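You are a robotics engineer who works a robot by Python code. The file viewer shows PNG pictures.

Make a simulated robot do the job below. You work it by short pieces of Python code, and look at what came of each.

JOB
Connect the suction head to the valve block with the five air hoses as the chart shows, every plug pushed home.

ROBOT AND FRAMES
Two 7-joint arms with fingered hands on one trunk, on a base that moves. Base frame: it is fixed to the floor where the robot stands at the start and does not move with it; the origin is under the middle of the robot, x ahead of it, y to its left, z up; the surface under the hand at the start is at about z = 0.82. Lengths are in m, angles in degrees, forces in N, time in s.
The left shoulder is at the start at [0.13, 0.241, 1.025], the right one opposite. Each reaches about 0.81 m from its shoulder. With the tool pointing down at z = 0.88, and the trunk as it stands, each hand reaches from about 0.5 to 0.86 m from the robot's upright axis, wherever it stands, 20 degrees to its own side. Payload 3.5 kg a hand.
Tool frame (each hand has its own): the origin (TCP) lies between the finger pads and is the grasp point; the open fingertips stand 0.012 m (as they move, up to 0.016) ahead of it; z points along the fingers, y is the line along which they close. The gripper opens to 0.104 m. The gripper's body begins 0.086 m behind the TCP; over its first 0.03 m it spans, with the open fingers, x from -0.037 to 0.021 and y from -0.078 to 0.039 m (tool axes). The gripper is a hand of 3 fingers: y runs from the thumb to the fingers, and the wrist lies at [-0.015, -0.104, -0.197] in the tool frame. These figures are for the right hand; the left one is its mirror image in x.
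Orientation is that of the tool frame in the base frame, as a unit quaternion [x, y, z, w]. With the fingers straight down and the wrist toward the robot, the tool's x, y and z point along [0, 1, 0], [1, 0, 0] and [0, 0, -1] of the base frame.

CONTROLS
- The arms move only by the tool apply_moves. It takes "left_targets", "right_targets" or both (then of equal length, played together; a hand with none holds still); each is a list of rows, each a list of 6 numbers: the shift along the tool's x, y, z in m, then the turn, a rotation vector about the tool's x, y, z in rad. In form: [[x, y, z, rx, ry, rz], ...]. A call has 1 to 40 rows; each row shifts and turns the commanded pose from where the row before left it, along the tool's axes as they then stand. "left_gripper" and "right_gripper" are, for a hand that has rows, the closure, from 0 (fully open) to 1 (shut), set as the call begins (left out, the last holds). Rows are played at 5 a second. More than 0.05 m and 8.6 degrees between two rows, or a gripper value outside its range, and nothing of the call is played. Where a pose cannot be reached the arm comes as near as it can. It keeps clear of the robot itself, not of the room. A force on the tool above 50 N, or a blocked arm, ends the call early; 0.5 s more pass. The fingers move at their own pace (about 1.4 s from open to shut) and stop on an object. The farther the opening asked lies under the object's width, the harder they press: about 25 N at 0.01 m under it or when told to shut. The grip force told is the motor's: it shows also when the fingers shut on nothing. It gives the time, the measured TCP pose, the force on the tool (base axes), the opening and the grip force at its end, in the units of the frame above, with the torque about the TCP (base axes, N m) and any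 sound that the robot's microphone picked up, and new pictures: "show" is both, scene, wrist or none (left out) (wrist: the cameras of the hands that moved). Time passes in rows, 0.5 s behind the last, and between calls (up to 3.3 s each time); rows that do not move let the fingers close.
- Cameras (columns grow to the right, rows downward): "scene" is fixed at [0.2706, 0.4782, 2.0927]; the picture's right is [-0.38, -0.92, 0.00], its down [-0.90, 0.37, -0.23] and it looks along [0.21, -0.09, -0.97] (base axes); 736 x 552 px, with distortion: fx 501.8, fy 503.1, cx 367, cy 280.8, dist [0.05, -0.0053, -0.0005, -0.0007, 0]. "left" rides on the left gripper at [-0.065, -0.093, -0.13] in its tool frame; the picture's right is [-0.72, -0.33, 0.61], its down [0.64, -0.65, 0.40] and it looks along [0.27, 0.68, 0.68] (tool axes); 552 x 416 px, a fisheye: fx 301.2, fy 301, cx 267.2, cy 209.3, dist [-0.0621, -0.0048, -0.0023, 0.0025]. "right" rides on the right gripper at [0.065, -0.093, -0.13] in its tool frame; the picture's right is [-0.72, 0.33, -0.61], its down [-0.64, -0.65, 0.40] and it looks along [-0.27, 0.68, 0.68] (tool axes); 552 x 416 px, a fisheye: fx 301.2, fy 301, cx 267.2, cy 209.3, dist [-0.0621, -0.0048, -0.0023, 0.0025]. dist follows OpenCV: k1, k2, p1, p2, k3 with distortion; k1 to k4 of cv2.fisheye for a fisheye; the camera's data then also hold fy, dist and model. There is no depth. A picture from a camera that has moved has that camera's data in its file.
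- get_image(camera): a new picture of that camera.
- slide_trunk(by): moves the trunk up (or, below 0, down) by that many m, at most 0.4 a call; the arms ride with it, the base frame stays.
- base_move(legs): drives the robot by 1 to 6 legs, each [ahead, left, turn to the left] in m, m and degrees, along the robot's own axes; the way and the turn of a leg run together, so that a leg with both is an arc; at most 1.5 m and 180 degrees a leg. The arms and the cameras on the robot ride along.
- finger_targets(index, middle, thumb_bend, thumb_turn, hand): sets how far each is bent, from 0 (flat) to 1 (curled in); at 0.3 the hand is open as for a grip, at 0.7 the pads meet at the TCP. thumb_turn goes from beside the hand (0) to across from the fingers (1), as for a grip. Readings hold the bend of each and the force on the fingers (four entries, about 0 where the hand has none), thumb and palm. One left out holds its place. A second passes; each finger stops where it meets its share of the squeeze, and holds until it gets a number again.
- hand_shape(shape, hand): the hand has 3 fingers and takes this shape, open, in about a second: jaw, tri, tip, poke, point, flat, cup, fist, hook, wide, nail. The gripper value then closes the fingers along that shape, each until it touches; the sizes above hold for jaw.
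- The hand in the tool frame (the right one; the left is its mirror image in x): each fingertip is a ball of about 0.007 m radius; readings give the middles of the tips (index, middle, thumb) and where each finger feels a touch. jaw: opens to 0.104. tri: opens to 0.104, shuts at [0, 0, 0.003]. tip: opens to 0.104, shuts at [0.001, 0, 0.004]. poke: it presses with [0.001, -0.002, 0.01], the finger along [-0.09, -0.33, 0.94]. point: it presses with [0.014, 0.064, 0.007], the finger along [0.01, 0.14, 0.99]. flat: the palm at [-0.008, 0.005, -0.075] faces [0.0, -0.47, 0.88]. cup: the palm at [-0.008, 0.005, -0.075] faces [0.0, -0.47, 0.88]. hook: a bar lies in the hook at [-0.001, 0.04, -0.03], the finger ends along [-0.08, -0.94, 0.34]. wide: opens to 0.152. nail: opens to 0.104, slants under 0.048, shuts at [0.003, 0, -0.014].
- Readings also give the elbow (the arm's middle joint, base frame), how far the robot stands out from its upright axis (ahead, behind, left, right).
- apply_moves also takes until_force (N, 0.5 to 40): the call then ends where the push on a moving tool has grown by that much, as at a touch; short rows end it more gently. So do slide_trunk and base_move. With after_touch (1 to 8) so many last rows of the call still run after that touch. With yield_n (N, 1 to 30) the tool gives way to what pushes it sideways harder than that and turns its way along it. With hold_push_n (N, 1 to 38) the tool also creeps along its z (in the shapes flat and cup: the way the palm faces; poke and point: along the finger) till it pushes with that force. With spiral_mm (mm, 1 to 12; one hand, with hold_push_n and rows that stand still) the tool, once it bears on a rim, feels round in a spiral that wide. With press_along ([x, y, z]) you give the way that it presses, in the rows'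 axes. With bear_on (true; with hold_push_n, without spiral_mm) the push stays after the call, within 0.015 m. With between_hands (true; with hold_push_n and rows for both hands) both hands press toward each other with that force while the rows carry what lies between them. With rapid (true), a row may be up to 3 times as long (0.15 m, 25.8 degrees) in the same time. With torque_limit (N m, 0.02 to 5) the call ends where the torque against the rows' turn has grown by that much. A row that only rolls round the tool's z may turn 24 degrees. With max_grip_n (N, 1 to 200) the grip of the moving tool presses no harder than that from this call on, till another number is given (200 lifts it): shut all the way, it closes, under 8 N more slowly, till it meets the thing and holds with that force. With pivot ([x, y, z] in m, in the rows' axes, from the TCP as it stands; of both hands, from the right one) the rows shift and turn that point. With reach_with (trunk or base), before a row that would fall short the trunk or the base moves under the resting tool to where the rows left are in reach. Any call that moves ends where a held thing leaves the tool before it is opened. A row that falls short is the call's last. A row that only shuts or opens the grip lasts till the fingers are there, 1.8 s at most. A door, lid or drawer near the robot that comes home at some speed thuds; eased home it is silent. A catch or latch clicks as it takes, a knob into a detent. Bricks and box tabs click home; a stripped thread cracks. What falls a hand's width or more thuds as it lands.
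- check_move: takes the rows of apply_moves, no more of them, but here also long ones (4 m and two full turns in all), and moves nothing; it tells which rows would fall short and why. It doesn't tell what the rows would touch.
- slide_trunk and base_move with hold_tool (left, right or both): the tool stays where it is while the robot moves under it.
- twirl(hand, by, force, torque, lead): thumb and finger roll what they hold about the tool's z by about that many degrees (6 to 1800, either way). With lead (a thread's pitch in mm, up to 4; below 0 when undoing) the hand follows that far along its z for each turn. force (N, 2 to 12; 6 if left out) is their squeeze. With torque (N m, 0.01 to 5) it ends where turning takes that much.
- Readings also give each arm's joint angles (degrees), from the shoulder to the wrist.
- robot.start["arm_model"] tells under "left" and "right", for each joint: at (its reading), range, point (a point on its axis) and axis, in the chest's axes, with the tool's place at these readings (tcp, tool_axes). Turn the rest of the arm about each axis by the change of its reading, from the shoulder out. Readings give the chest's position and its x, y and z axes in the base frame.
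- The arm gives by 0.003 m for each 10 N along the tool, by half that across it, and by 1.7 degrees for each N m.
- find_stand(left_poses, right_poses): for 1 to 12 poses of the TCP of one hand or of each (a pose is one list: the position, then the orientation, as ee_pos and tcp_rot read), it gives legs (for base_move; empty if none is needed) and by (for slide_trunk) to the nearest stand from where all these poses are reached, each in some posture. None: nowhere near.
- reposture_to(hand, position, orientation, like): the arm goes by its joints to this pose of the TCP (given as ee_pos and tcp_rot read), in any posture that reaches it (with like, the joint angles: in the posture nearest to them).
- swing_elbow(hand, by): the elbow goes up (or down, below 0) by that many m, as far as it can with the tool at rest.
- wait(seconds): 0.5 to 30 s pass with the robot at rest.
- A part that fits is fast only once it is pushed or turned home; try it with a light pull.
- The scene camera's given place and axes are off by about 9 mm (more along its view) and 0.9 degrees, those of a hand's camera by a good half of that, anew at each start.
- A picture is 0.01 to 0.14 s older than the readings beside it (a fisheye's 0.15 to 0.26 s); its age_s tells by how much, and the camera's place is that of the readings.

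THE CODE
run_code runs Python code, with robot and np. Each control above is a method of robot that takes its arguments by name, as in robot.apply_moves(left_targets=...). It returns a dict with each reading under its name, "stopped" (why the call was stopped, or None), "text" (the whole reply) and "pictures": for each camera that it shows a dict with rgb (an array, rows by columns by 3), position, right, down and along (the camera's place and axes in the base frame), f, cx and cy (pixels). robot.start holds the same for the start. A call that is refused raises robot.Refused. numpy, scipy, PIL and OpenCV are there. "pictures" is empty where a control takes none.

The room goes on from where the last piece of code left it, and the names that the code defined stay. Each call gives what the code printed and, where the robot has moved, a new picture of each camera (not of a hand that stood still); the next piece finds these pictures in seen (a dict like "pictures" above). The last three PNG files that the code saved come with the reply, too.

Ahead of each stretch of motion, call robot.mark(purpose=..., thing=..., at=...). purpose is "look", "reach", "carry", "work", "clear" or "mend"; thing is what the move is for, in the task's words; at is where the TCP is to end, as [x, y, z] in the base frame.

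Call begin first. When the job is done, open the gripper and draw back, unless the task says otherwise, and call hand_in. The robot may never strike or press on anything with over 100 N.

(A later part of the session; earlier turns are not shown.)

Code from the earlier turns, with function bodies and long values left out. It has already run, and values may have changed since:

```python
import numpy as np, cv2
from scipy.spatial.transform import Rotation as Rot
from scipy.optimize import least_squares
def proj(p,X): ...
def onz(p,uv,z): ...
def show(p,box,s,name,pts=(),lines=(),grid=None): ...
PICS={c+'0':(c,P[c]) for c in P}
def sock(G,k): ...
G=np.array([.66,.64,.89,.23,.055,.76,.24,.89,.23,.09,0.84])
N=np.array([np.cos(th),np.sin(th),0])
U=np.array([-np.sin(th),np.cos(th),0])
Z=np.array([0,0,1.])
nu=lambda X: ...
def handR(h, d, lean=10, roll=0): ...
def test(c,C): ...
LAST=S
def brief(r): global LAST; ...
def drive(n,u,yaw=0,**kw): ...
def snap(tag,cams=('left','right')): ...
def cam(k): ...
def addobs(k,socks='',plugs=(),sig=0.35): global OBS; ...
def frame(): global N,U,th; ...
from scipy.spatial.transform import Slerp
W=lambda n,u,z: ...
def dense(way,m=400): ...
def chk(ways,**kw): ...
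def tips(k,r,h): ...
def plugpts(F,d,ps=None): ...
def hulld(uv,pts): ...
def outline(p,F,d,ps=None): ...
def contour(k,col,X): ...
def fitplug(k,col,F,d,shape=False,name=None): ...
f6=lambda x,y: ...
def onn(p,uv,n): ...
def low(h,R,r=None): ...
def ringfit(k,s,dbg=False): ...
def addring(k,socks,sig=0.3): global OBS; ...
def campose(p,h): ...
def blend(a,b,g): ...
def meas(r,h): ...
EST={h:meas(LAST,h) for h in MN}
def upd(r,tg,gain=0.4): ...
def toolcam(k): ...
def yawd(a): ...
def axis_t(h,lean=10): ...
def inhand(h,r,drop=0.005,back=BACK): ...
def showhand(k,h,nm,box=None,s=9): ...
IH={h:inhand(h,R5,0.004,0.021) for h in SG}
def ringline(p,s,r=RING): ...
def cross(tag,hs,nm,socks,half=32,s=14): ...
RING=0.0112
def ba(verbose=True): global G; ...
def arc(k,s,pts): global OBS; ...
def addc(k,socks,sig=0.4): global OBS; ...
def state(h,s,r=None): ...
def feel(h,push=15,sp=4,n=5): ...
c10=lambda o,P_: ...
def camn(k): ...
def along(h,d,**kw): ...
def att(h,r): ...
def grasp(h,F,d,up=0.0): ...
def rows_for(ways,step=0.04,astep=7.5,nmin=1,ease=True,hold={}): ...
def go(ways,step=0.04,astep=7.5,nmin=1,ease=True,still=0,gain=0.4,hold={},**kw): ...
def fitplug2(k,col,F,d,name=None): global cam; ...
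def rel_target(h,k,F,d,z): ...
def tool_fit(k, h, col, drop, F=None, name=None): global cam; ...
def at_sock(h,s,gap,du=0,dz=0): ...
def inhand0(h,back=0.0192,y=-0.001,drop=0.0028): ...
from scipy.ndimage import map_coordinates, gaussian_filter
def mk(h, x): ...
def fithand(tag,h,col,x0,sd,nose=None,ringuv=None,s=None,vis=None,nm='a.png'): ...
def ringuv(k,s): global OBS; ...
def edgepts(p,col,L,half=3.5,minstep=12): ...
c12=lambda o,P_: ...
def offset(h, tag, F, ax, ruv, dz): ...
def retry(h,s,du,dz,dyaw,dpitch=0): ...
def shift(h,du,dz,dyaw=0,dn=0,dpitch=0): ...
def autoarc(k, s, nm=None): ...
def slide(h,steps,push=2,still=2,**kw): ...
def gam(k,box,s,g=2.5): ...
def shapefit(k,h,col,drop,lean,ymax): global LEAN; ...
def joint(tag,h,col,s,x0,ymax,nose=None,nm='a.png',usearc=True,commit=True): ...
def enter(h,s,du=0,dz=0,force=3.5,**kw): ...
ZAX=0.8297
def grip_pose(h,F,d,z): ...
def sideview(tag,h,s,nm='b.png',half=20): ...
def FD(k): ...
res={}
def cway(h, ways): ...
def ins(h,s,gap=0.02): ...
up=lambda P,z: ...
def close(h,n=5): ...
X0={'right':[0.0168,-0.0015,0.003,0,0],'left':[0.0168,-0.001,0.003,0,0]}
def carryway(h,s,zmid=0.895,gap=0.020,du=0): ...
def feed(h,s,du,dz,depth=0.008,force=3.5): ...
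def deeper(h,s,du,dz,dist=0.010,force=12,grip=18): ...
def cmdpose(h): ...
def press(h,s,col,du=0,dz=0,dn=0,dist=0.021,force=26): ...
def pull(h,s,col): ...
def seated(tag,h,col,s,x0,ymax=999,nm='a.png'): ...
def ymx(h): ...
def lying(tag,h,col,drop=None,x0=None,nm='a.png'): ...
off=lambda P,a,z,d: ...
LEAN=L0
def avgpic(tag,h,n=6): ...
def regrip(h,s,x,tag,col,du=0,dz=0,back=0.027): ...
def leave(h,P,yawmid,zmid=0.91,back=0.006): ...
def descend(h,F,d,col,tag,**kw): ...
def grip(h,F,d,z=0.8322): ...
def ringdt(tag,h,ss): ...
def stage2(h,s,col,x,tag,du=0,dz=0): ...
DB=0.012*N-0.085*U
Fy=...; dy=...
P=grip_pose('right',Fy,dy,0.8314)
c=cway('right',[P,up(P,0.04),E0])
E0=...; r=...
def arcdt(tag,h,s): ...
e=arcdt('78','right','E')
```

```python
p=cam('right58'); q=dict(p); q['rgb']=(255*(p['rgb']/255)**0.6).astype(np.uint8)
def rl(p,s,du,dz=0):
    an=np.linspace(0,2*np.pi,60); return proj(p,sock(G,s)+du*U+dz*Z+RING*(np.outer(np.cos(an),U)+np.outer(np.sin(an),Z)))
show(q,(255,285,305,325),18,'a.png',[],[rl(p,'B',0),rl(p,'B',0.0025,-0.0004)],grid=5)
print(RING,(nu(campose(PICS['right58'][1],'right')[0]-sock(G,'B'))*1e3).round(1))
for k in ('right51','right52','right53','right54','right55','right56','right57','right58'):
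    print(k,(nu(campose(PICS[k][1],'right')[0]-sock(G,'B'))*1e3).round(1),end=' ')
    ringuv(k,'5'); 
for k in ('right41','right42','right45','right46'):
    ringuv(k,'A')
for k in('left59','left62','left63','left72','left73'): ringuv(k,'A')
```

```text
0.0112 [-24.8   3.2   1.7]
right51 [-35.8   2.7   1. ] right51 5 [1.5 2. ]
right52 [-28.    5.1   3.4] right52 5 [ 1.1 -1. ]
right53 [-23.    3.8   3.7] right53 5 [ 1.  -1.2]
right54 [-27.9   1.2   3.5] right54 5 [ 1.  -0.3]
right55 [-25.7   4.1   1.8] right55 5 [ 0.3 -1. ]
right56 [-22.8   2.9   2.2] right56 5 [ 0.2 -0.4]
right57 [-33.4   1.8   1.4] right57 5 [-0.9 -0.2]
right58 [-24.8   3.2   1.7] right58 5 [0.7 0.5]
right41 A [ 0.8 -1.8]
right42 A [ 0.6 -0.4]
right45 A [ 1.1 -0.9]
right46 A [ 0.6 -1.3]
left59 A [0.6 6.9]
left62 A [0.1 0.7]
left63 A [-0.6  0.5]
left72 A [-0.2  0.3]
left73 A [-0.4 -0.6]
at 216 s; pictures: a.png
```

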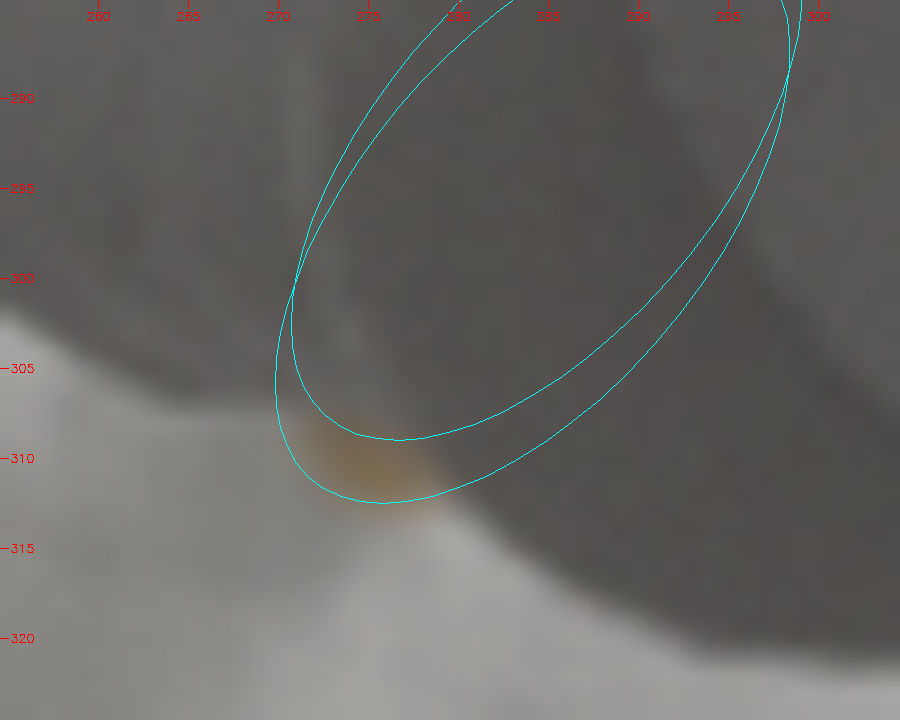

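```python
EST['right']=(EST['right'][0]+0.6*e,EST['right'][1])
xr=np.array([0.0161,-0.0032,0.003,np.radians(5.2),np.radians(-0.8)]); IH['right']=mk('right',xr)
r=go({'right':[at_sock('right','E',0.032,0.0021,0.001),at_sock('right','E',0.020,0.0021,-0.0004)]},step=0.012,astep=3,ease=False,still=1,gain=0.3)
snap('79'); print(r['right_fingertips']); x=seated('79','right','yellow','E',xr,275); autoarc('right79','E','b.png')
```

```text
t 217.1 stopped: None | base [0.0928, 0.1927, 13.0] trunk [-0.126, 0.628]
  left nuz [0.4892 0.6591 0.8742] F [-0.3  0.6 -0.7] w 0.0369 g 0.0 q [83, 130, -68, 133, 93, -45, 13] elb [0.11 0.66 1.11]
  right nuz [ 0.7659 -0.135   0.8751] F [ 0.5 -0.3  0.4] w 0.0103 g 10.0 q [104, 44, -71, 57, 114, -89, -70] elb [ 0.49 -0.26  1.02]
  > right joints allow a turn about the tool's z of: [220.0, -30.0]
  err right [-0.1 -1.3  1.2] [ 0.03  0.02 -0.01] ff [8.4, 1.3, 0.0, 0.0, 9.8, 0.0]
[[0.0057, 0.0091, 0.0044], [-0.0112, 0.0097, 0.0037], [0.0002, -0.0186, 0.0034]]
right79 back 16.2 y -4.1 drop 3.2 yaw 3.7 pitch -0.1 n 65 res 0.11
   front-socket [-20.    0.4  -0.5] world yaw -1.5, nose up -0.7
no arc
at 217 s; pictures: scene, right, a.png
```

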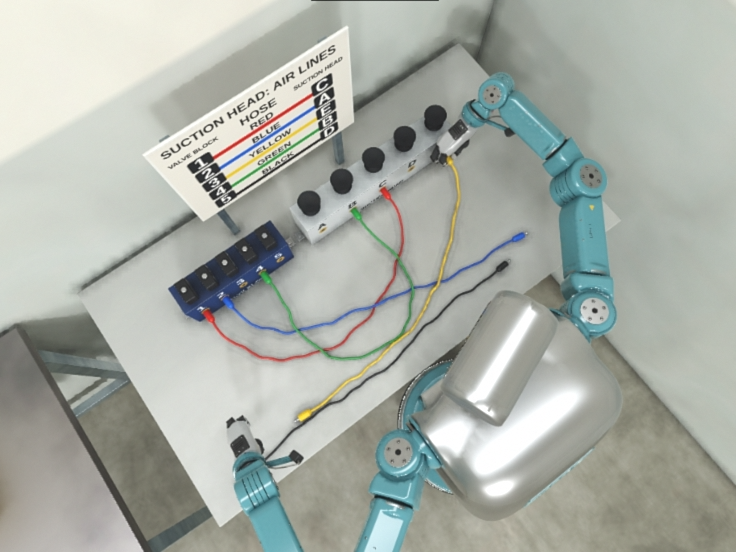

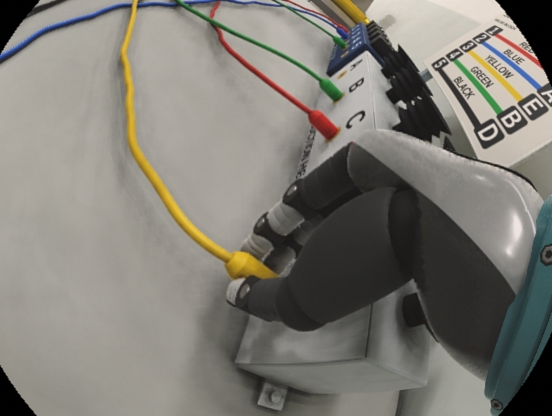

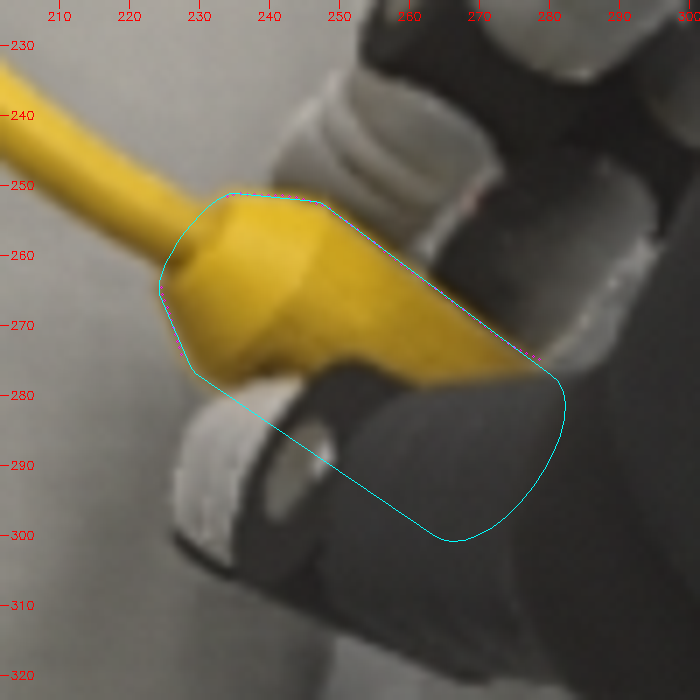

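```python
xr=np.array([0.0162,-0.0042,0.0032,np.radians(3.4),np.radians(-0.3)]); IH['right']=mk('right',xr)
r=feed('right','E',0.0019,-0.0004)
snap('80',('right',)); x=seated('80','right','yellow','E',xr,275)
```

```text
t 219.9 stopped: stopped in row 9 (right hand): the force on the tool changed by as much as was asked; the commanded pose now lies on the row's line, as far along as the tool got | base [0.0929, 0.1927, 13.0] trunk [-0.127, 0.628]
  left nuz [0.4893 0.6591 0.8742] F [-0.1  0.   0. ] w 0.0369 g 0.2 q [83, 130, -68, 133, 93, -45, 13] elb [0.11 0.66 1.11]
  right nuz [ 0.7751 -0.1327  0.8748] F [0.1 0.1 0.2] w 0.0092 g 10.4 q [104, 42, -71, 52, 113, -91, -74] elb [ 0.5  -0.25  1.02]
  > right joints allow a turn about the tool's z of: [220.0, -20.0]
  > stopped in row 9 (right hand): the force on the tool changed by as much as was asked; the commanded pose now lies on the row's line, as far along as the tool got
  est right [ 0.7758 -0.1328  0.8744]
   right front - socket (mm) [-10.5   2.    1.6] F [0.1 0.1 0.2] M [ 0.05  0.04 -0.07] tips [[0.0057, 0.0091, 0.0044], [-0.0124, 0.0119, 0.0038], [0.0008, -0.0183, 0.0035]] [8.6, 1.1, 0.1, 0.0, 9.9, 0.0]
right80 back 15.7 y -4.2 drop 3.2 yaw 2.5 pitch 0.2 n 66 res 0.08
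   front-socket [-11.    1.8   1.4] world yaw -1.0, nose up -0.4
at 220 s; pictures: scene, right, a.png
```

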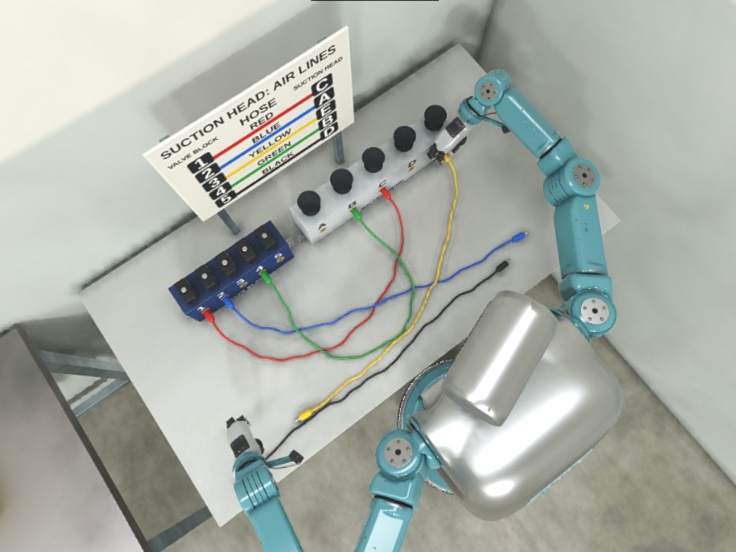

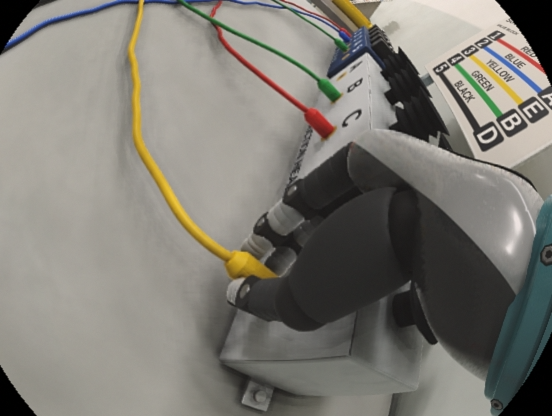

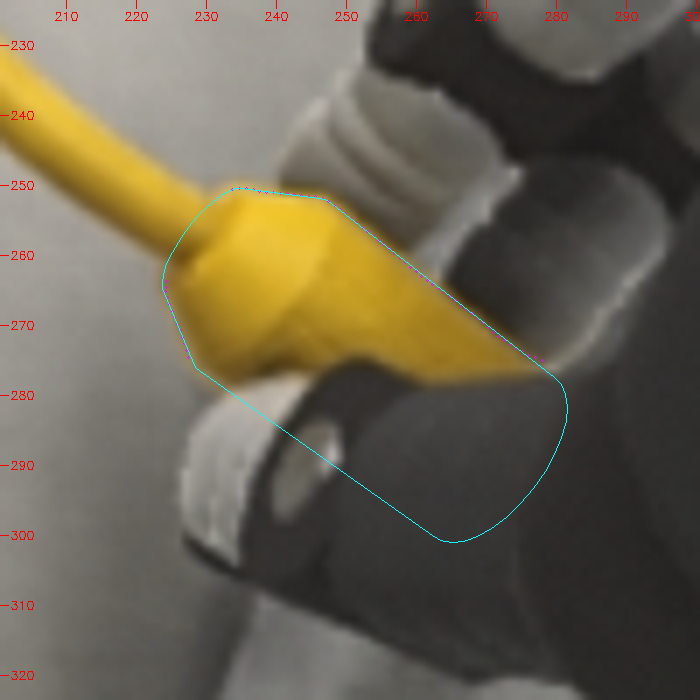

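```python
x=stage2('right','E','yellow',x,'81',du=-0.0007,dz=-0.0005)
```

```text
t 222.1 stopped: stopped in row 7 (right hand): the force on the tool changed by as much as was asked; the commanded pose now lies on the row's line, as far along as the tool got | base [0.0929, 0.1927, 13.0] trunk [-0.127, 0.628]
  left nuz [0.489  0.659  0.8744] F [1.  0.4 0.6] w 0.0369 g 0.2 q [83, 130, -68, 133, 93, -45, 13] elb [0.11 0.66 1.11]
  right nuz [ 0.7815 -0.1344  0.8738] F [-5.8 -2.3  0.6] w 0.009 g 17.8 q [105, 39, -70, 48, 112, -92, -76] elb [ 0.51 -0.25  1.02]
  > right joints allow a turn about the tool's z of: [220.0, -10.0]
  > stopped in row 7 (right hand): the force on the tool changed by as much as was asked; the commanded pose now lies on the row's line, as far along as the tool got
  est right [ 0.7818 -0.1341  0.8733]
   right front - socket (mm) [-4.4  0.8  0.4] F [-5.8 -2.3  0.6] M [-0.02 -0.13 -0.02] tips [[0.0091, 0.0074, 0.0039], [-0.0108, 0.0097, 0.0036], [0.0018, -0.0177, 0.0027]] [13.4, 6.8, 0.0, 0.1, 18.6, 0.0]
right81 back 13.7 y -4.6 drop 3.1 yaw 3.8 pitch -0.1 n 54 res 0.1
   front-socket [-6.9  0.5  0.5] world yaw 0.7, nose up -0.2
gap 0.006881067540436119
t 223.4 stopped: None | base [0.0928, 0.1927, 13.0] trunk [-0.127, 0.628]
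  left nuz [0.4893 0.6591 0.8742] F [0.4 0.4 0.1] w 0.0369 g 0.1 q [83, 130, -68, 133, 93, -45, 13] elb [0.11 0.66 1.11]
  right nuz [ 0.7672 -0.1346  0.8733] F [0.5 0.4 0.3] w 0.0269 g 0.1 q [104, 42, -70, 54, 113, -92, -76] elb [ 0.5  -0.26  1.02]
  > right joints allow a turn about the tool's z of: [230.0, -20.0]
  err right [-1.1  1.7 -1.1] [-0.   -0.1  -0.35] ff [0.0, 0.0, 0.0, 0.0, 0.0, 0.1]
right81r back 25.7 y -2.5 drop 2.8 yaw 0.6 pitch -0.3 n 43 res 0.03
   front-socket [-8.4  1.   0.6] world yaw 0.4, nose up 0.3
at 223 s; pictures: scene, right, b.png, a.png
```

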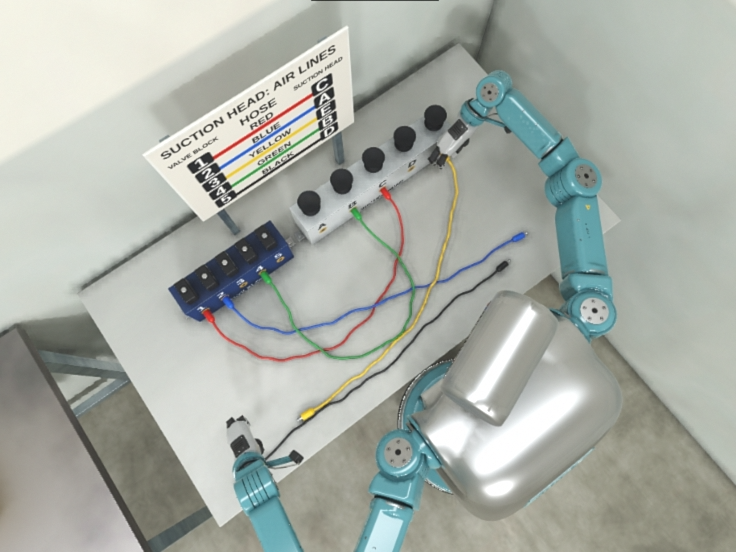

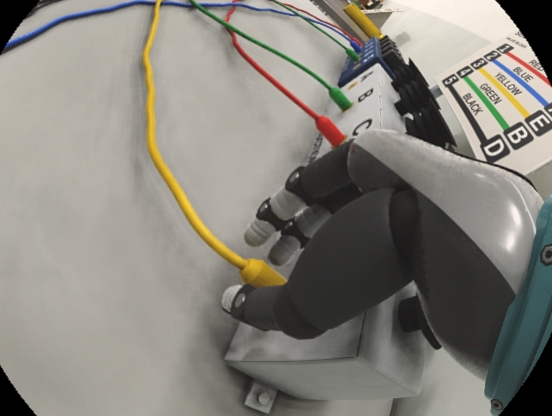

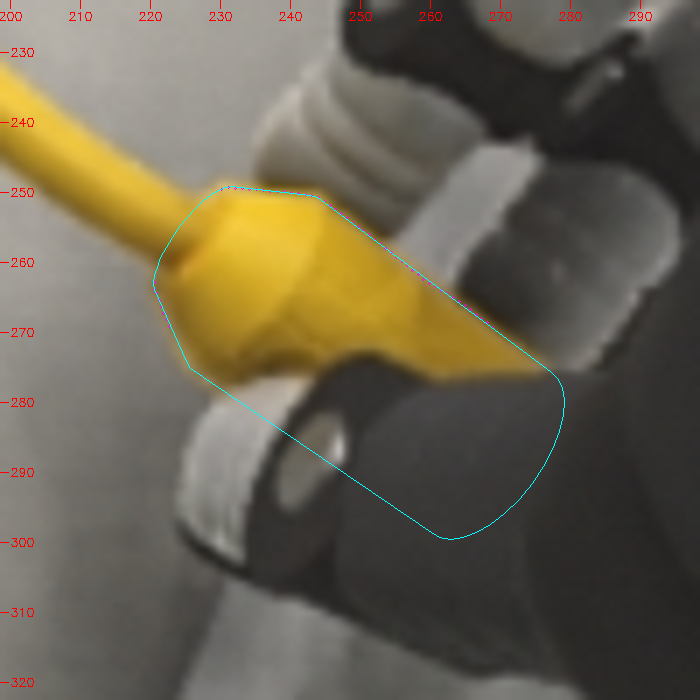

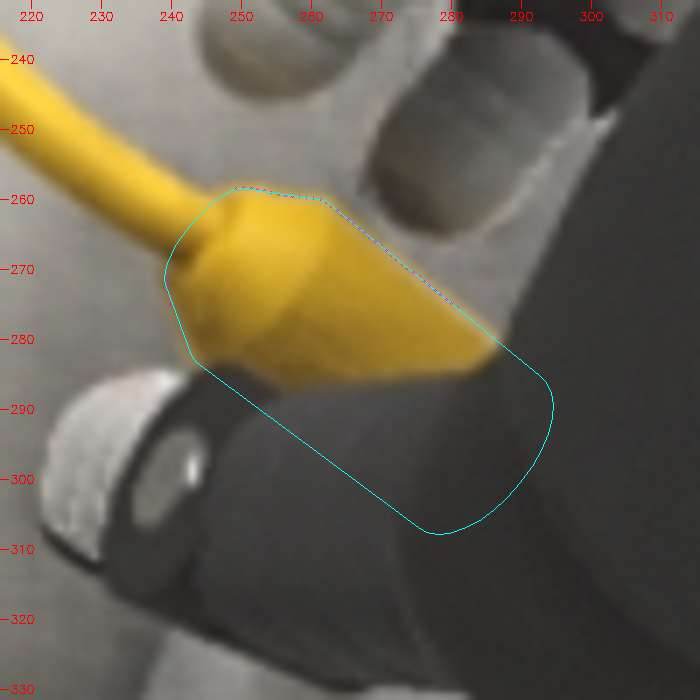

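```python
r=press('right','E','yellow',du=-0.0012,dn=-0.0003,dist=0.031,force=34)
if 'snap' in r['text']: r=pull('right','E','yellow')
snap('82',('left','scene','right'))
```

```text
t 224.7 stopped: None | base [0.0928, 0.1927, 13.0] trunk [-0.127, 0.628]
  left nuz [0.4892 0.6591 0.8742] F [-0.4  0.1  0.6] w 0.0369 g 0.0 q [83, 130, -68, 133, 93, -45, 13] elb [0.11 0.66 1.11]
  right nuz [ 0.7665 -0.1378  0.8724] F [-2.2 -0.  -0.5] w 0.0112 g 12.6 q [104, 42, -70, 54, 113, -92, -76] elb [ 0.5  -0.26  1.02]
  > right joints allow a turn about the tool's z of: [230.0, -20.0]
  err right [-0.6 -0.4 -0.6] [-0.01 -0.01 -0.25] ff [3.6, 2.2, 0.0, 0.1, 5.4, 0.0]
t 227.2 stopped: stopped in row 10 (right hand): the force on the tool changed by as much as was asked; the commanded pose now lies on the row's line, as far along as the tool got | base [0.0931, 0.1928, 13.0] trunk [-0.127, 0.627]
  left nuz [0.4895 0.6572 0.8744] F [0.5 0.5 0.1] w 0.0369 g 0.0 q [83, 130, -68, 133, 93, -45, 13] elb [0.11 0.66 1.11]
  right nuz [ 0.7778 -0.1385  0.8761] F [-14.4  -0.6   2.3] w 0.0073 g 25.2 q [105, 38, -69, 45, 112, -96, -80] elb [ 0.51 -0.24  1.02]
  > right joints allow a turn about the tool's z of: [220.0, -10.0]
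  > heard: snap
  > stopped in row 10 (right hand): the force on the tool changed by as much as was asked; the commanded pose now lies on the row's line, as far along as the tool got
  est right [ 0.7776 -0.1382  0.8755]
   right front - socket (mm) [-8.5 -2.4  2.5] F [-14.4  -0.6   2.3] M [0.06 0.04 0.09] tips [[0.0098, 0.0078, 0.0041], [-0.0107, 0.0119, 0.0038], [0.0062, -0.0111, 0.0022]] [15.2, 8.9, 0.0, 0.0, 21.8, 0.1]
t 228.2 stopped: None | base [0.093, 0.1928, 13.0] trunk [-0.127, 0.627]
  left nuz [0.4895 0.6582 0.8744] F [-0.1  0.9  0.4] w 0.0369 g 0.0 q [83, 130, -68, 133, 93, -45, 13] elb [0.11 0.66 1.11]
  right nuz [ 0.7724 -0.1369  0.8754] F [ 7.5 -0.2  2.3] w 0.0072 g 24.4 q [104, 41, -68, 52, 112, -93, -77] elb [ 0.5  -0.25  1.02]
  > right joints allow a turn about the tool's z of: [230.0, -20.0]
  err right [-0.4  1.4 -1.3] [ 0.29 -1.17 -0.64] ff [4.2, 8.7, 0.0, 0.0, 14.0, 0.0]
   right front - socket (mm) [-13.5  -1.9   2.2] F [ 7.5 -0.2  2.3] M [ 0.03 -0.08  0.03] tips [[0.0083, 0.006, 0.0034], [-0.0111, 0.0122, 0.0035], [0.0028, -0.0094, 0.0024]] [4.2, 8.7, 0.0, 0.0, 14.0, 0.0]
at 228 s; pictures: scene, right
```

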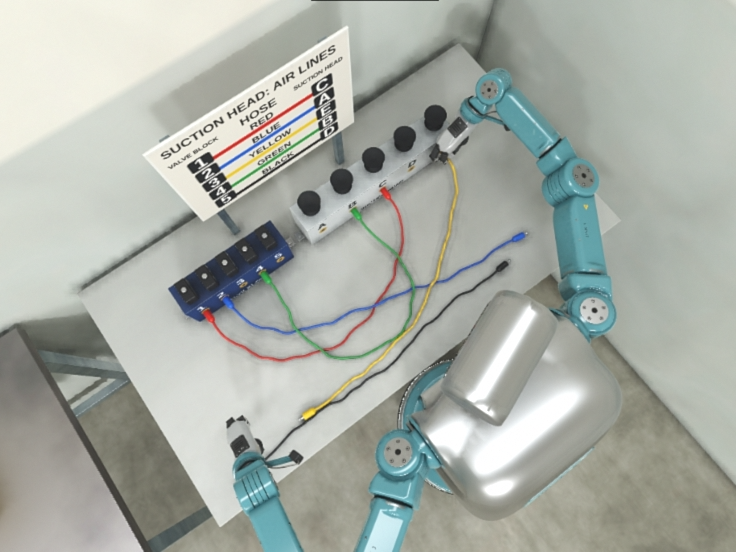

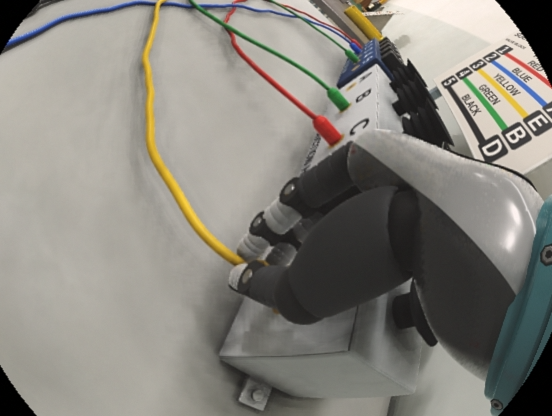

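```python
sc=cam('scene82')
def guess(a,b):
    A,B=onz(sc,np.array(a,float),ZAX),onz(sc,np.array(b,float),ZAX); d=A-B; d/=np.linalg.norm(d); return A,d
res['yelL']=fitplug('scene82','yellow',*guess((303.5,417),(314,410.5)),False,'a.png')
res['yelL']=fitplug('left82','yellow',*res['yelL'],False,'b.png')
res['bluR']=fitplug('scene82','blue',*guess((523.5,235),(513,240)))
res['blkR']=fitplug('scene82','blk',*guess((507,262.5),(498,269)))
res['blkL']=fitplug('left82','blk',*FD('blkL'),False,'c.png')
```

```text
scene82 yellow front [0.4556 0.5433 0.8294] yaw 85.4 rms 0.31 67 
left82 yellow front [0.4573 0.5418 0.8294] yaw 85.6 rms 0.43 215 
scene82 blue front [ 0.4922 -0.1781  0.8294] yaw -100.4 rms 0.34 66 
scene82 blk front [ 0.4601 -0.0938  0.8294] yaw -87.0 rms 0.32 60 
left82 blk front [0.4288 0.7399 0.8294] yaw 91.8 rms 0.63 182
at 228 s; pictures: a.png, b.png, c.png
```

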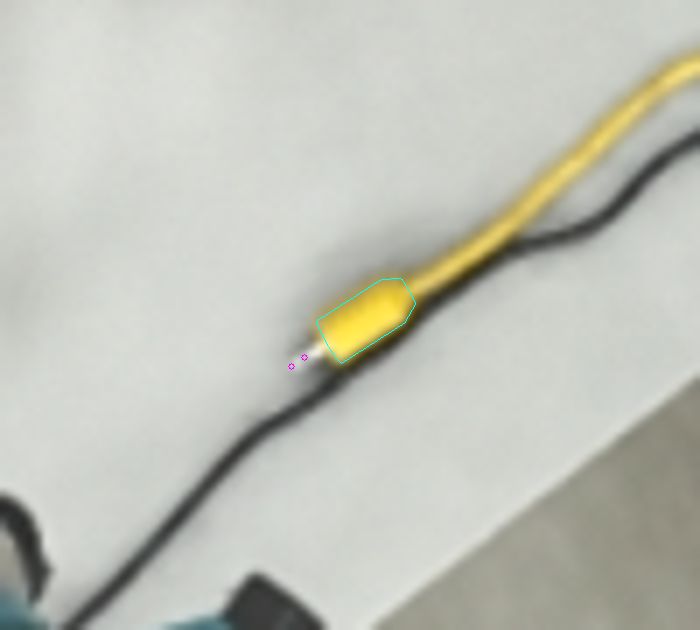

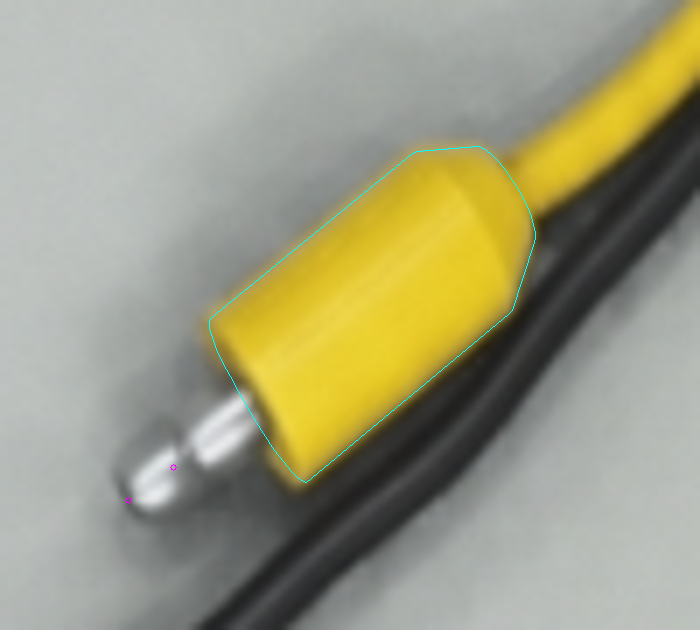

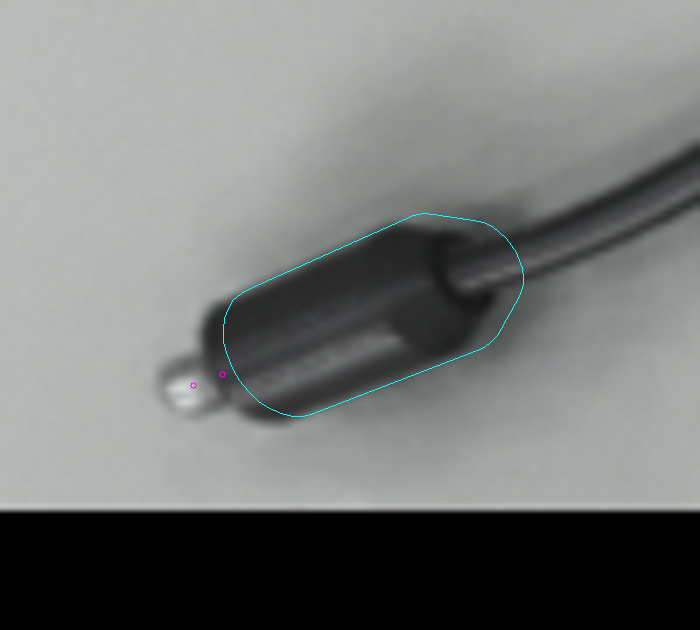

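```python
res['blkL']=(W(0.4285,0.7425,ZAX),yawd(91))
GP={k:grip_pose('left' if k[-1]=='L' else 'right',*res[k],0.832) for k in('yelL','blkL','bluR','blkR')}
SP={s:ins('left' if s in '35' else 'right',s,-0.012) for s in '35AD'}
pl=lambda P:[*map(float,P[0]),*map(float,Rot.from_matrix(P[1]).as_quat())]
def fs(L,Rr):
    kw={}
    if L: kw['left_poses']=[pl(P) for P in L]
    if Rr: kw['right_poses']=[pl(P) for P in Rr]
    r=robot.find_stand(**kw); print(r['text'][:300])
fs([GP['yelL']],[]); fs([GP['yelL'],SP['3']],[]); fs([GP['yelL'],SP['3'],GP['blkL'],SP['5']],[])
fs([],[GP['bluR'],SP['A']]); fs([],[GP['blkR'],SP['D']]); fs([],[GP['bluR'],SP['A'],GP['blkR'],SP['D']])
fs([GP['yelL'],SP['3'],GP['blkL'],SP['5']],[GP['bluR'],SP['A'],GP['blkR'],SP['D']])
print(robot.start['text'][:100], robot.start['chest position'], robot.start['trunk travel left (down, up)'])
POS={'left':[('yelL',*GP['yelL']),('blkL',*GP['blkL']),('3',*SP['3']),('5',*SP['5'])],'right':[('bluR',*GP['bluR']),('blkR',*GP['blkR']),('A',*SP['A']),('D',*SP['D'])]}
c0=np.array(LAST['chest position']); C0=np.array(LAST['chest axes']).T
for dz in(0.15,0.22,0.3):
    for du in(0,0.085,0.17):
        print(dz,du); test(c0+du*U+dz*Z,C0)
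```

```text
legs: []
by: 0.2
legs: [[0.075, 0.0, 0.0], [0.0, 0.0, -30.0]]
by: 0.1
legs: [[0.075, 0.0, 0.0], [0.0, 0.0, -30.0]]
by: 0.1
legs: [[0.0, 0.075, 0.0], [0.0, 0.0, 30.0]]
by: 0.0
legs: [[0.15, 0.075, 0.0], [0.0, 0.0, 15.0]]
by: 0.2
legs: [[0.15, 0.075, 0.0], [0.0, 0.0, 15.0]]
by: 0.2
legs: None
by: None
time: 0.0
left_ee_pos: [0.3649, 0.4337, 1.2292]
left_tcp_rot: [0.707, 0.708, 0.0, 0.0]
left_wrist_fo [0.1111, 0.0003, 1.0306] [-0.125, 0.629]
0.15 0
   yelL:X33 blkL:28 3:19 5:33 
   bluR:X45 blkR:X126 A:X11 D:32 
0.15 0.085
   yelL:X118 blkL:11 3:32 5:38 
   bluR:4 blkR:X62 A:26 D:24 
0.15 0.17
   yelL:X119 blkL:X26 3:37 5:29 
   bluR:18 blkR:4 A:38 D:X24 
0.22 0
   yelL:7 blkL:37 3:X14 5:28 
   bluR:6 blkR:0 A:X30 D:25 
0.22 0.085
   yelL:0 blkL:20 3:24 5:32 
   bluR:14 blkR:4 A:9 D:X12 
0.22 0.17
   yelL:0 blkL:8 3:32 5:20 
   bluR:27 blkR:14 A:30 D:X40 
0.3 0
   yelL:23 blkL:51 3:X41 5:X23 
   bluR:22 blkR:17 A:X50 D:X24 
0.3 0.085
   yelL:17 blkL:34 3:X26 5:X19 
   bluR:29 blkR:20 A:X34 D:X35 
0.3 0.17
   yelL:17 blkL:23 3:X20 5:X30 
   bluR:41 blkR:29 A:X20 D:X56
at 228 s; pictures: scene
```

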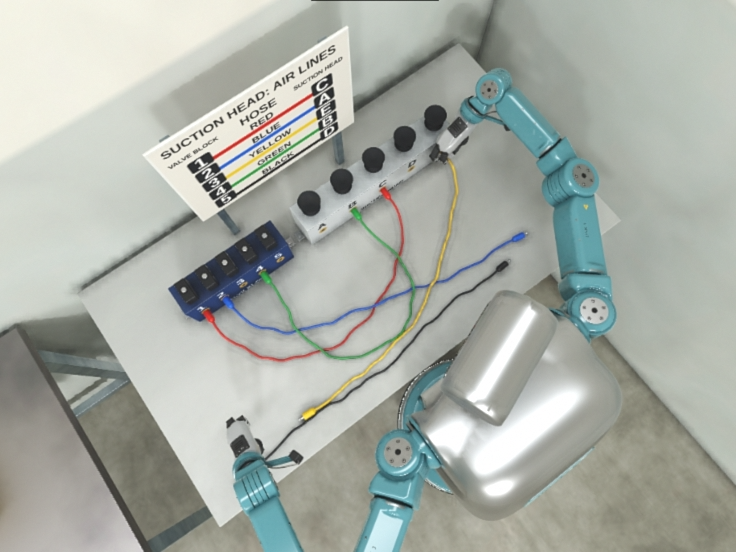

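```python
EST['right']=cmdpose('right'); t,R=EST['right']; T=t-0.05*N+0.045*Z
robot.mark(purpose='clear',thing='yellow plug in port E',at=T.tolist())
r=go({'right':[(t+0.028*Z-0.006*N,R),(T,R)]},step=0.025,hold={'right':2},right_gripper=0.64,max_grip_n=10)
robot.mark(purpose='reach',thing='yellow hose, left plug',at=GP['yelL'][0].tolist())
r=brief(robot.slide_trunk(by=0.26,hold_tool='left'))
print(r['chest position'],r['chest axes'])
for h in('left','right'): EST[h]=meas(r,h); print(h,nu(EST[h][0]))
snap('83',('left','right','scene'))
```

```text
t 231.3 stopped: None | base [0.0928, 0.1927, 13.0] trunk [-0.126, 0.628]
  left nuz [0.4892 0.6579 0.8745] F [-0.5  0.2 -0.5] w 0.0369 g 0.2 q [83, 130, -68, 133, 93, -45, 13] elb [0.11 0.66 1.11]
  right nuz [ 0.7184 -0.1374  0.918 ] F [-0.3 -0.   0.8] w 0.0392 g 0.0 q [104, 52, -64, 72, 114, -94, -65] elb [ 0.47 -0.29  1.03]
  > right joints allow a turn about the tool's z of: [240.0, -40.0]
  err right [ 0.4 -0.6 -1. ] [-0.39  0.27 -0.06] ff [0.0, 0.0, 0.1, 0.0, 0.0, 0.0]
t 236.1 stopped: None | base [0.0928, 0.1927, 13.0] trunk [-0.386, 0.368]
  left nuz [0.4893 0.658  0.8742] F [-0.3 -0.5 -0.7] w 0.0369 g 0.2 q [76, 90, -119, 106, 18, -21, 74] elb [0.2  0.71 1.27]
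  right nuz [ 0.7191 -0.1374  1.1792] F [-1.4 -0.3 -0.2] w 0.0392 g 0.0 q [99, 20, -41, 9, 78, -106, -95] elb [ 0.46 -0.15  1.34]
[0.1143, 0.2006, 1.2941] [[0.9726, 0.2225, -0.0676], [-0.223, 0.9748, -0.0001], [0.0658, 0.0152, 0.9977]]
left [0.4897 0.6578 0.8749]
right [ 0.7198 -0.1374  1.1783]
at 236 s; pictures: scene, right
```

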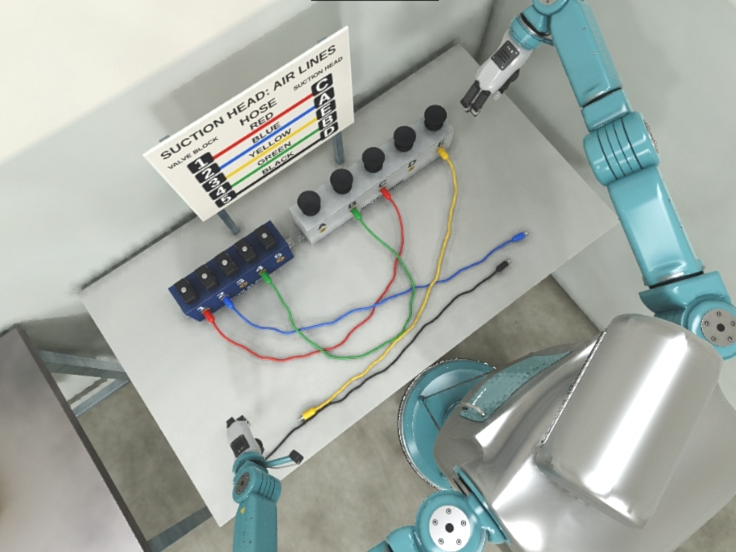

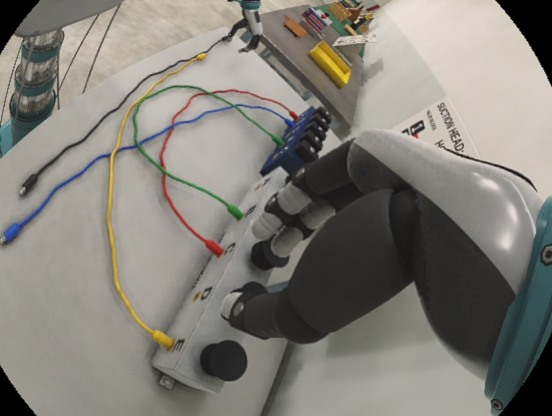

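```python
CH={0:(c0.copy(),C0.copy()),0.26:(np.array(LAST['chest position']),np.array(LAST['chest axes']).T)}
def chest(dz):
    f=dz/0.26; return CH[0][0]+f*(CH[0.26][0]-CH[0][0]),Rot.from_rotvec(f*Rot.from_matrix(CH[0.26][1]@CH[0][1].T).as_rotvec()).as_matrix()@CH[0][1]
Fl,dl=res['yelL']; P=grip_pose('left',Fl,dl,0.832); side=np.cross(dl,Z)
H=(P[0]+0.036*dl+0.008*side+0.022*Z,P[1])
MID=(W(0.65,0.515,0.888),handR('left',yawd(40),2))
c=cway('left',[H,P,up(P,0.04),MID])
POS={'left':[('mid',*MID),('3',*SP['3']),('5',*SP['5']),('blkL',*GP['blkL'])],'right':[]}
for dz in(0,0.05,0.1,0.26): print(dz); test(*chest(dz))
if 'every row' in c['text']:
    r=go({'left':[H]},step=0.03,left_gripper=0.72)
    snap('84',('left',)); res['yelL']=fitplug('left84','yellow',Fl,dl,False,'a.png')
```

```text
left every row is in reach
left fingertips at the last pose, as now bent (base frame): [[0.535, 0.628, 0.883], [0.545, 0.642, 0.884], [0.496, 0.665, 0.885]]
0
   mid:34 3:16 5:25 blkL:21 
   
0.05
   mid:37 3:X3 5:26 blkL:22 
   
0.1
   mid:41 3:X23 5:13 blkL:26 
   
0.26
   mid:59 3:X102 5:X89 blkL:48 
   
t 237.7 stopped: None | base [0.0928, 0.1927, 13.0] trunk [-0.389, 0.365]
  left nuz [0.4673 0.5595 0.8528] F [ 0.3  0.5 -0.2] w 0.0279 g 0.1 q [68, 84, -119, 118, -2, -33, 90] elb [0.22 0.71 1.25]
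  right nuz [ 0.7189 -0.1373  1.1794] F [-0.4  0.1 -0.9] w 0.0392 g 0.1 q [99, 19, -41, 8, 77, -106, -95] elb [ 0.46 -0.15  1.34]
  > left joints allow a turn about the tool's z of: [20.0, -130.0]
  err left [ 0.2 -0.8 -1.7] [ 0.25 -0.03 -0.02] ff [0.1, 0.0, 0.0, 0.0, 0.1, 0.0]
left84 yellow front [0.456  0.541  0.8294] yaw 86.0 rms 0.25 247
at 238 s; pictures: scene, left, a.png
```

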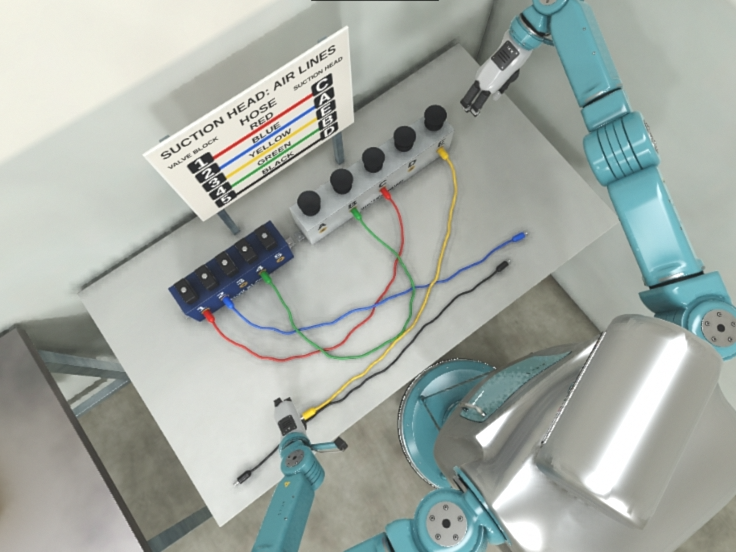

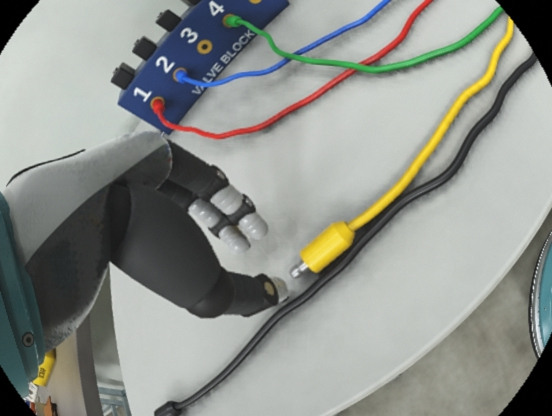

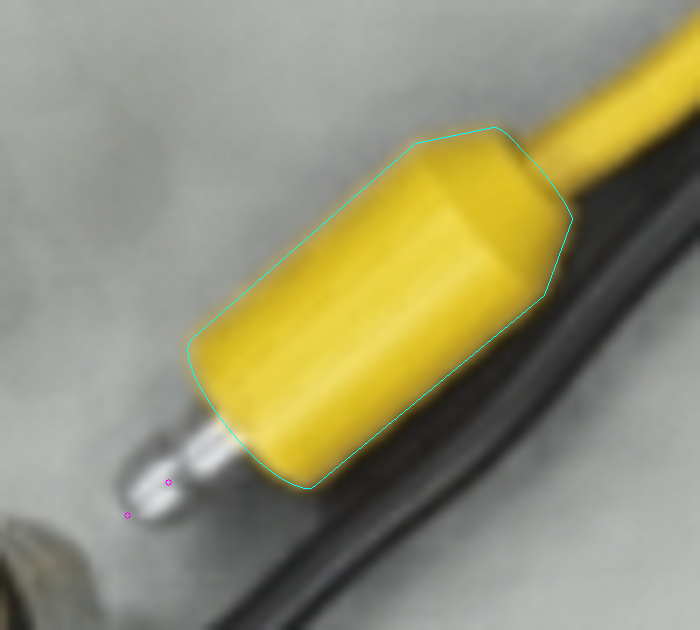

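```python
p=cam('left84'); Fl,dl=res['yelL']; side=np.cross(dl,Z); im=gaussian_filter(p['rgb'].astype(float).mean(-1),1.0)
for b in(-0.05,-0.04,-0.03,-0.022,-0.015,-0.008,0,0.008,0.017,0.03,0.045):
    ss=np.arange(-0.035,0.005,0.0005); X=np.array([Fl-b*dl+s*side for s in ss]); X[:,2]=0.8252
    uv=proj(p,X); v=map_coordinates(im,[uv[:,1],uv[:,0]],order=1); dk=ss[v<85]
    print('back %.0f'%(b*1e3),'dark from %.1f to %.1f'%(dk.min()*1e3,dk.max()*1e3) if len(dk) else '-')
t,R=EST['left']
for ff in LAST['left_fingertips']:
    X=t+R@np.array(ff); print('tip back %.1f side %.1f z %.4f'%((Fl-X)@dl*1e3,(X-Fl)@side*1e3,X[2]))
show(p,(230,215,380,340),7,'a.png',grid=10)
```

```text
back -50 dark from -21.0 to 4.5
back -40 dark from -18.5 to 4.5
back -30 dark from -18.0 to 4.5
back -22 dark from -18.0 to -11.0
back -15 dark from -18.0 to -11.5
back -8 dark from -17.5 to -1.5
back 0 dark from -17.0 to -7.0
back 8 dark from -16.5 to -7.0
back 17 dark from -16.5 to -7.5
back 30 dark from -13.5 to -4.0
back 45 dark from -12.5 to -3.5
tip back -13.1 side 31.7 z 0.8495
tip back -30.8 side 32.6 z 0.8498
tip back -20.2 side -12.5 z 0.8504
at 238 s; pictures: a.png
```

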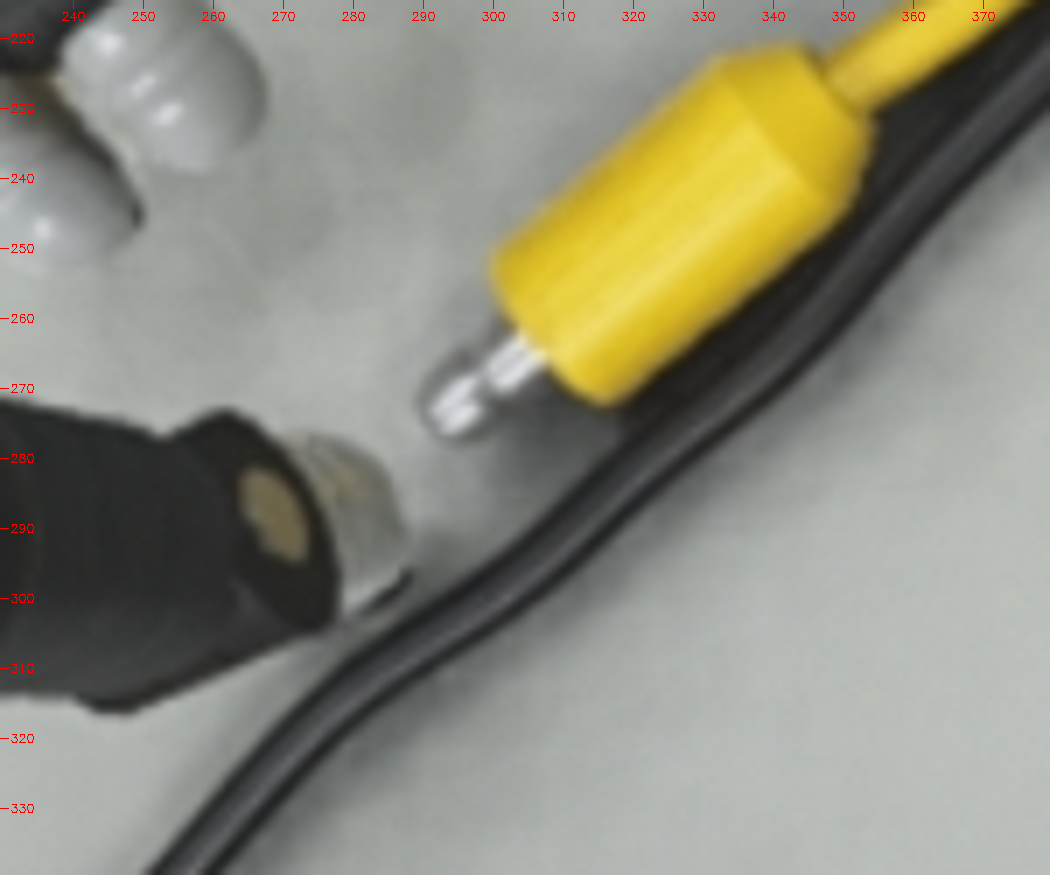

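```python
R=handR('left',dl,LEAN)
def at(b,s,z): X=Fl-b*dl+s*side; X[2]=z; return X,R
robot.mark(purpose='reach',thing='yellow hose, left plug',at=at(0.0168,0.0007,0.8324)[0].tolist())
r=go({'left':[at(-0.026,0.0175,0.842),at(-0.026,0.0165,0.8328),at(-0.0215,0.002,0.8325),at(-0.010,-0.0005,0.8325),at(0.0168,0.0007,0.8322)]},step=0.006,ease=False,until_force=7)
snap('85',('left',)); F,d,_=lying('85','left','yellow'); print(r['left_fingertips'],r['left_finger forces'])
```

```text
t 241.3 stopped: None | base [0.0928, 0.1927, 13.0] trunk [-0.389, 0.365]
  left nuz [0.4561 0.5265 0.8322] F [-0.5  0.6  1.6] w 0.0279 g 0.1 q [63, 78, -119, 119, -9, -40, 99] elb [0.25 0.7  1.24]
  right nuz [ 0.7188 -0.1373  1.1794] F [-0.  -0.2  0.2] w 0.0392 g 0.2 q [99, 19, -41, 8, 77, -106, -95] elb [ 0.46 -0.15  1.34]
  > left joints allow a turn about the tool's z of: [310.0, -130.0]
  err left [-0.3  1.8 -0. ] [-0.13  0.06  0.18] ff [1.9, 0.1, 0.1, 0.0, 0.6, 0.0]
left85 back 14.5 side -1.0 yaw -0.3 (drop 2.5) 0.08 94
[[-0.0061, 0.0215, 0.0036], [0.0111, 0.0224, 0.0039], [0.0003, -0.0226, 0.0029]] [1.9, 0.1, 0.1, 0.0, 0.6, 0.0]
at 241 s; pictures: scene, left, a.png
```

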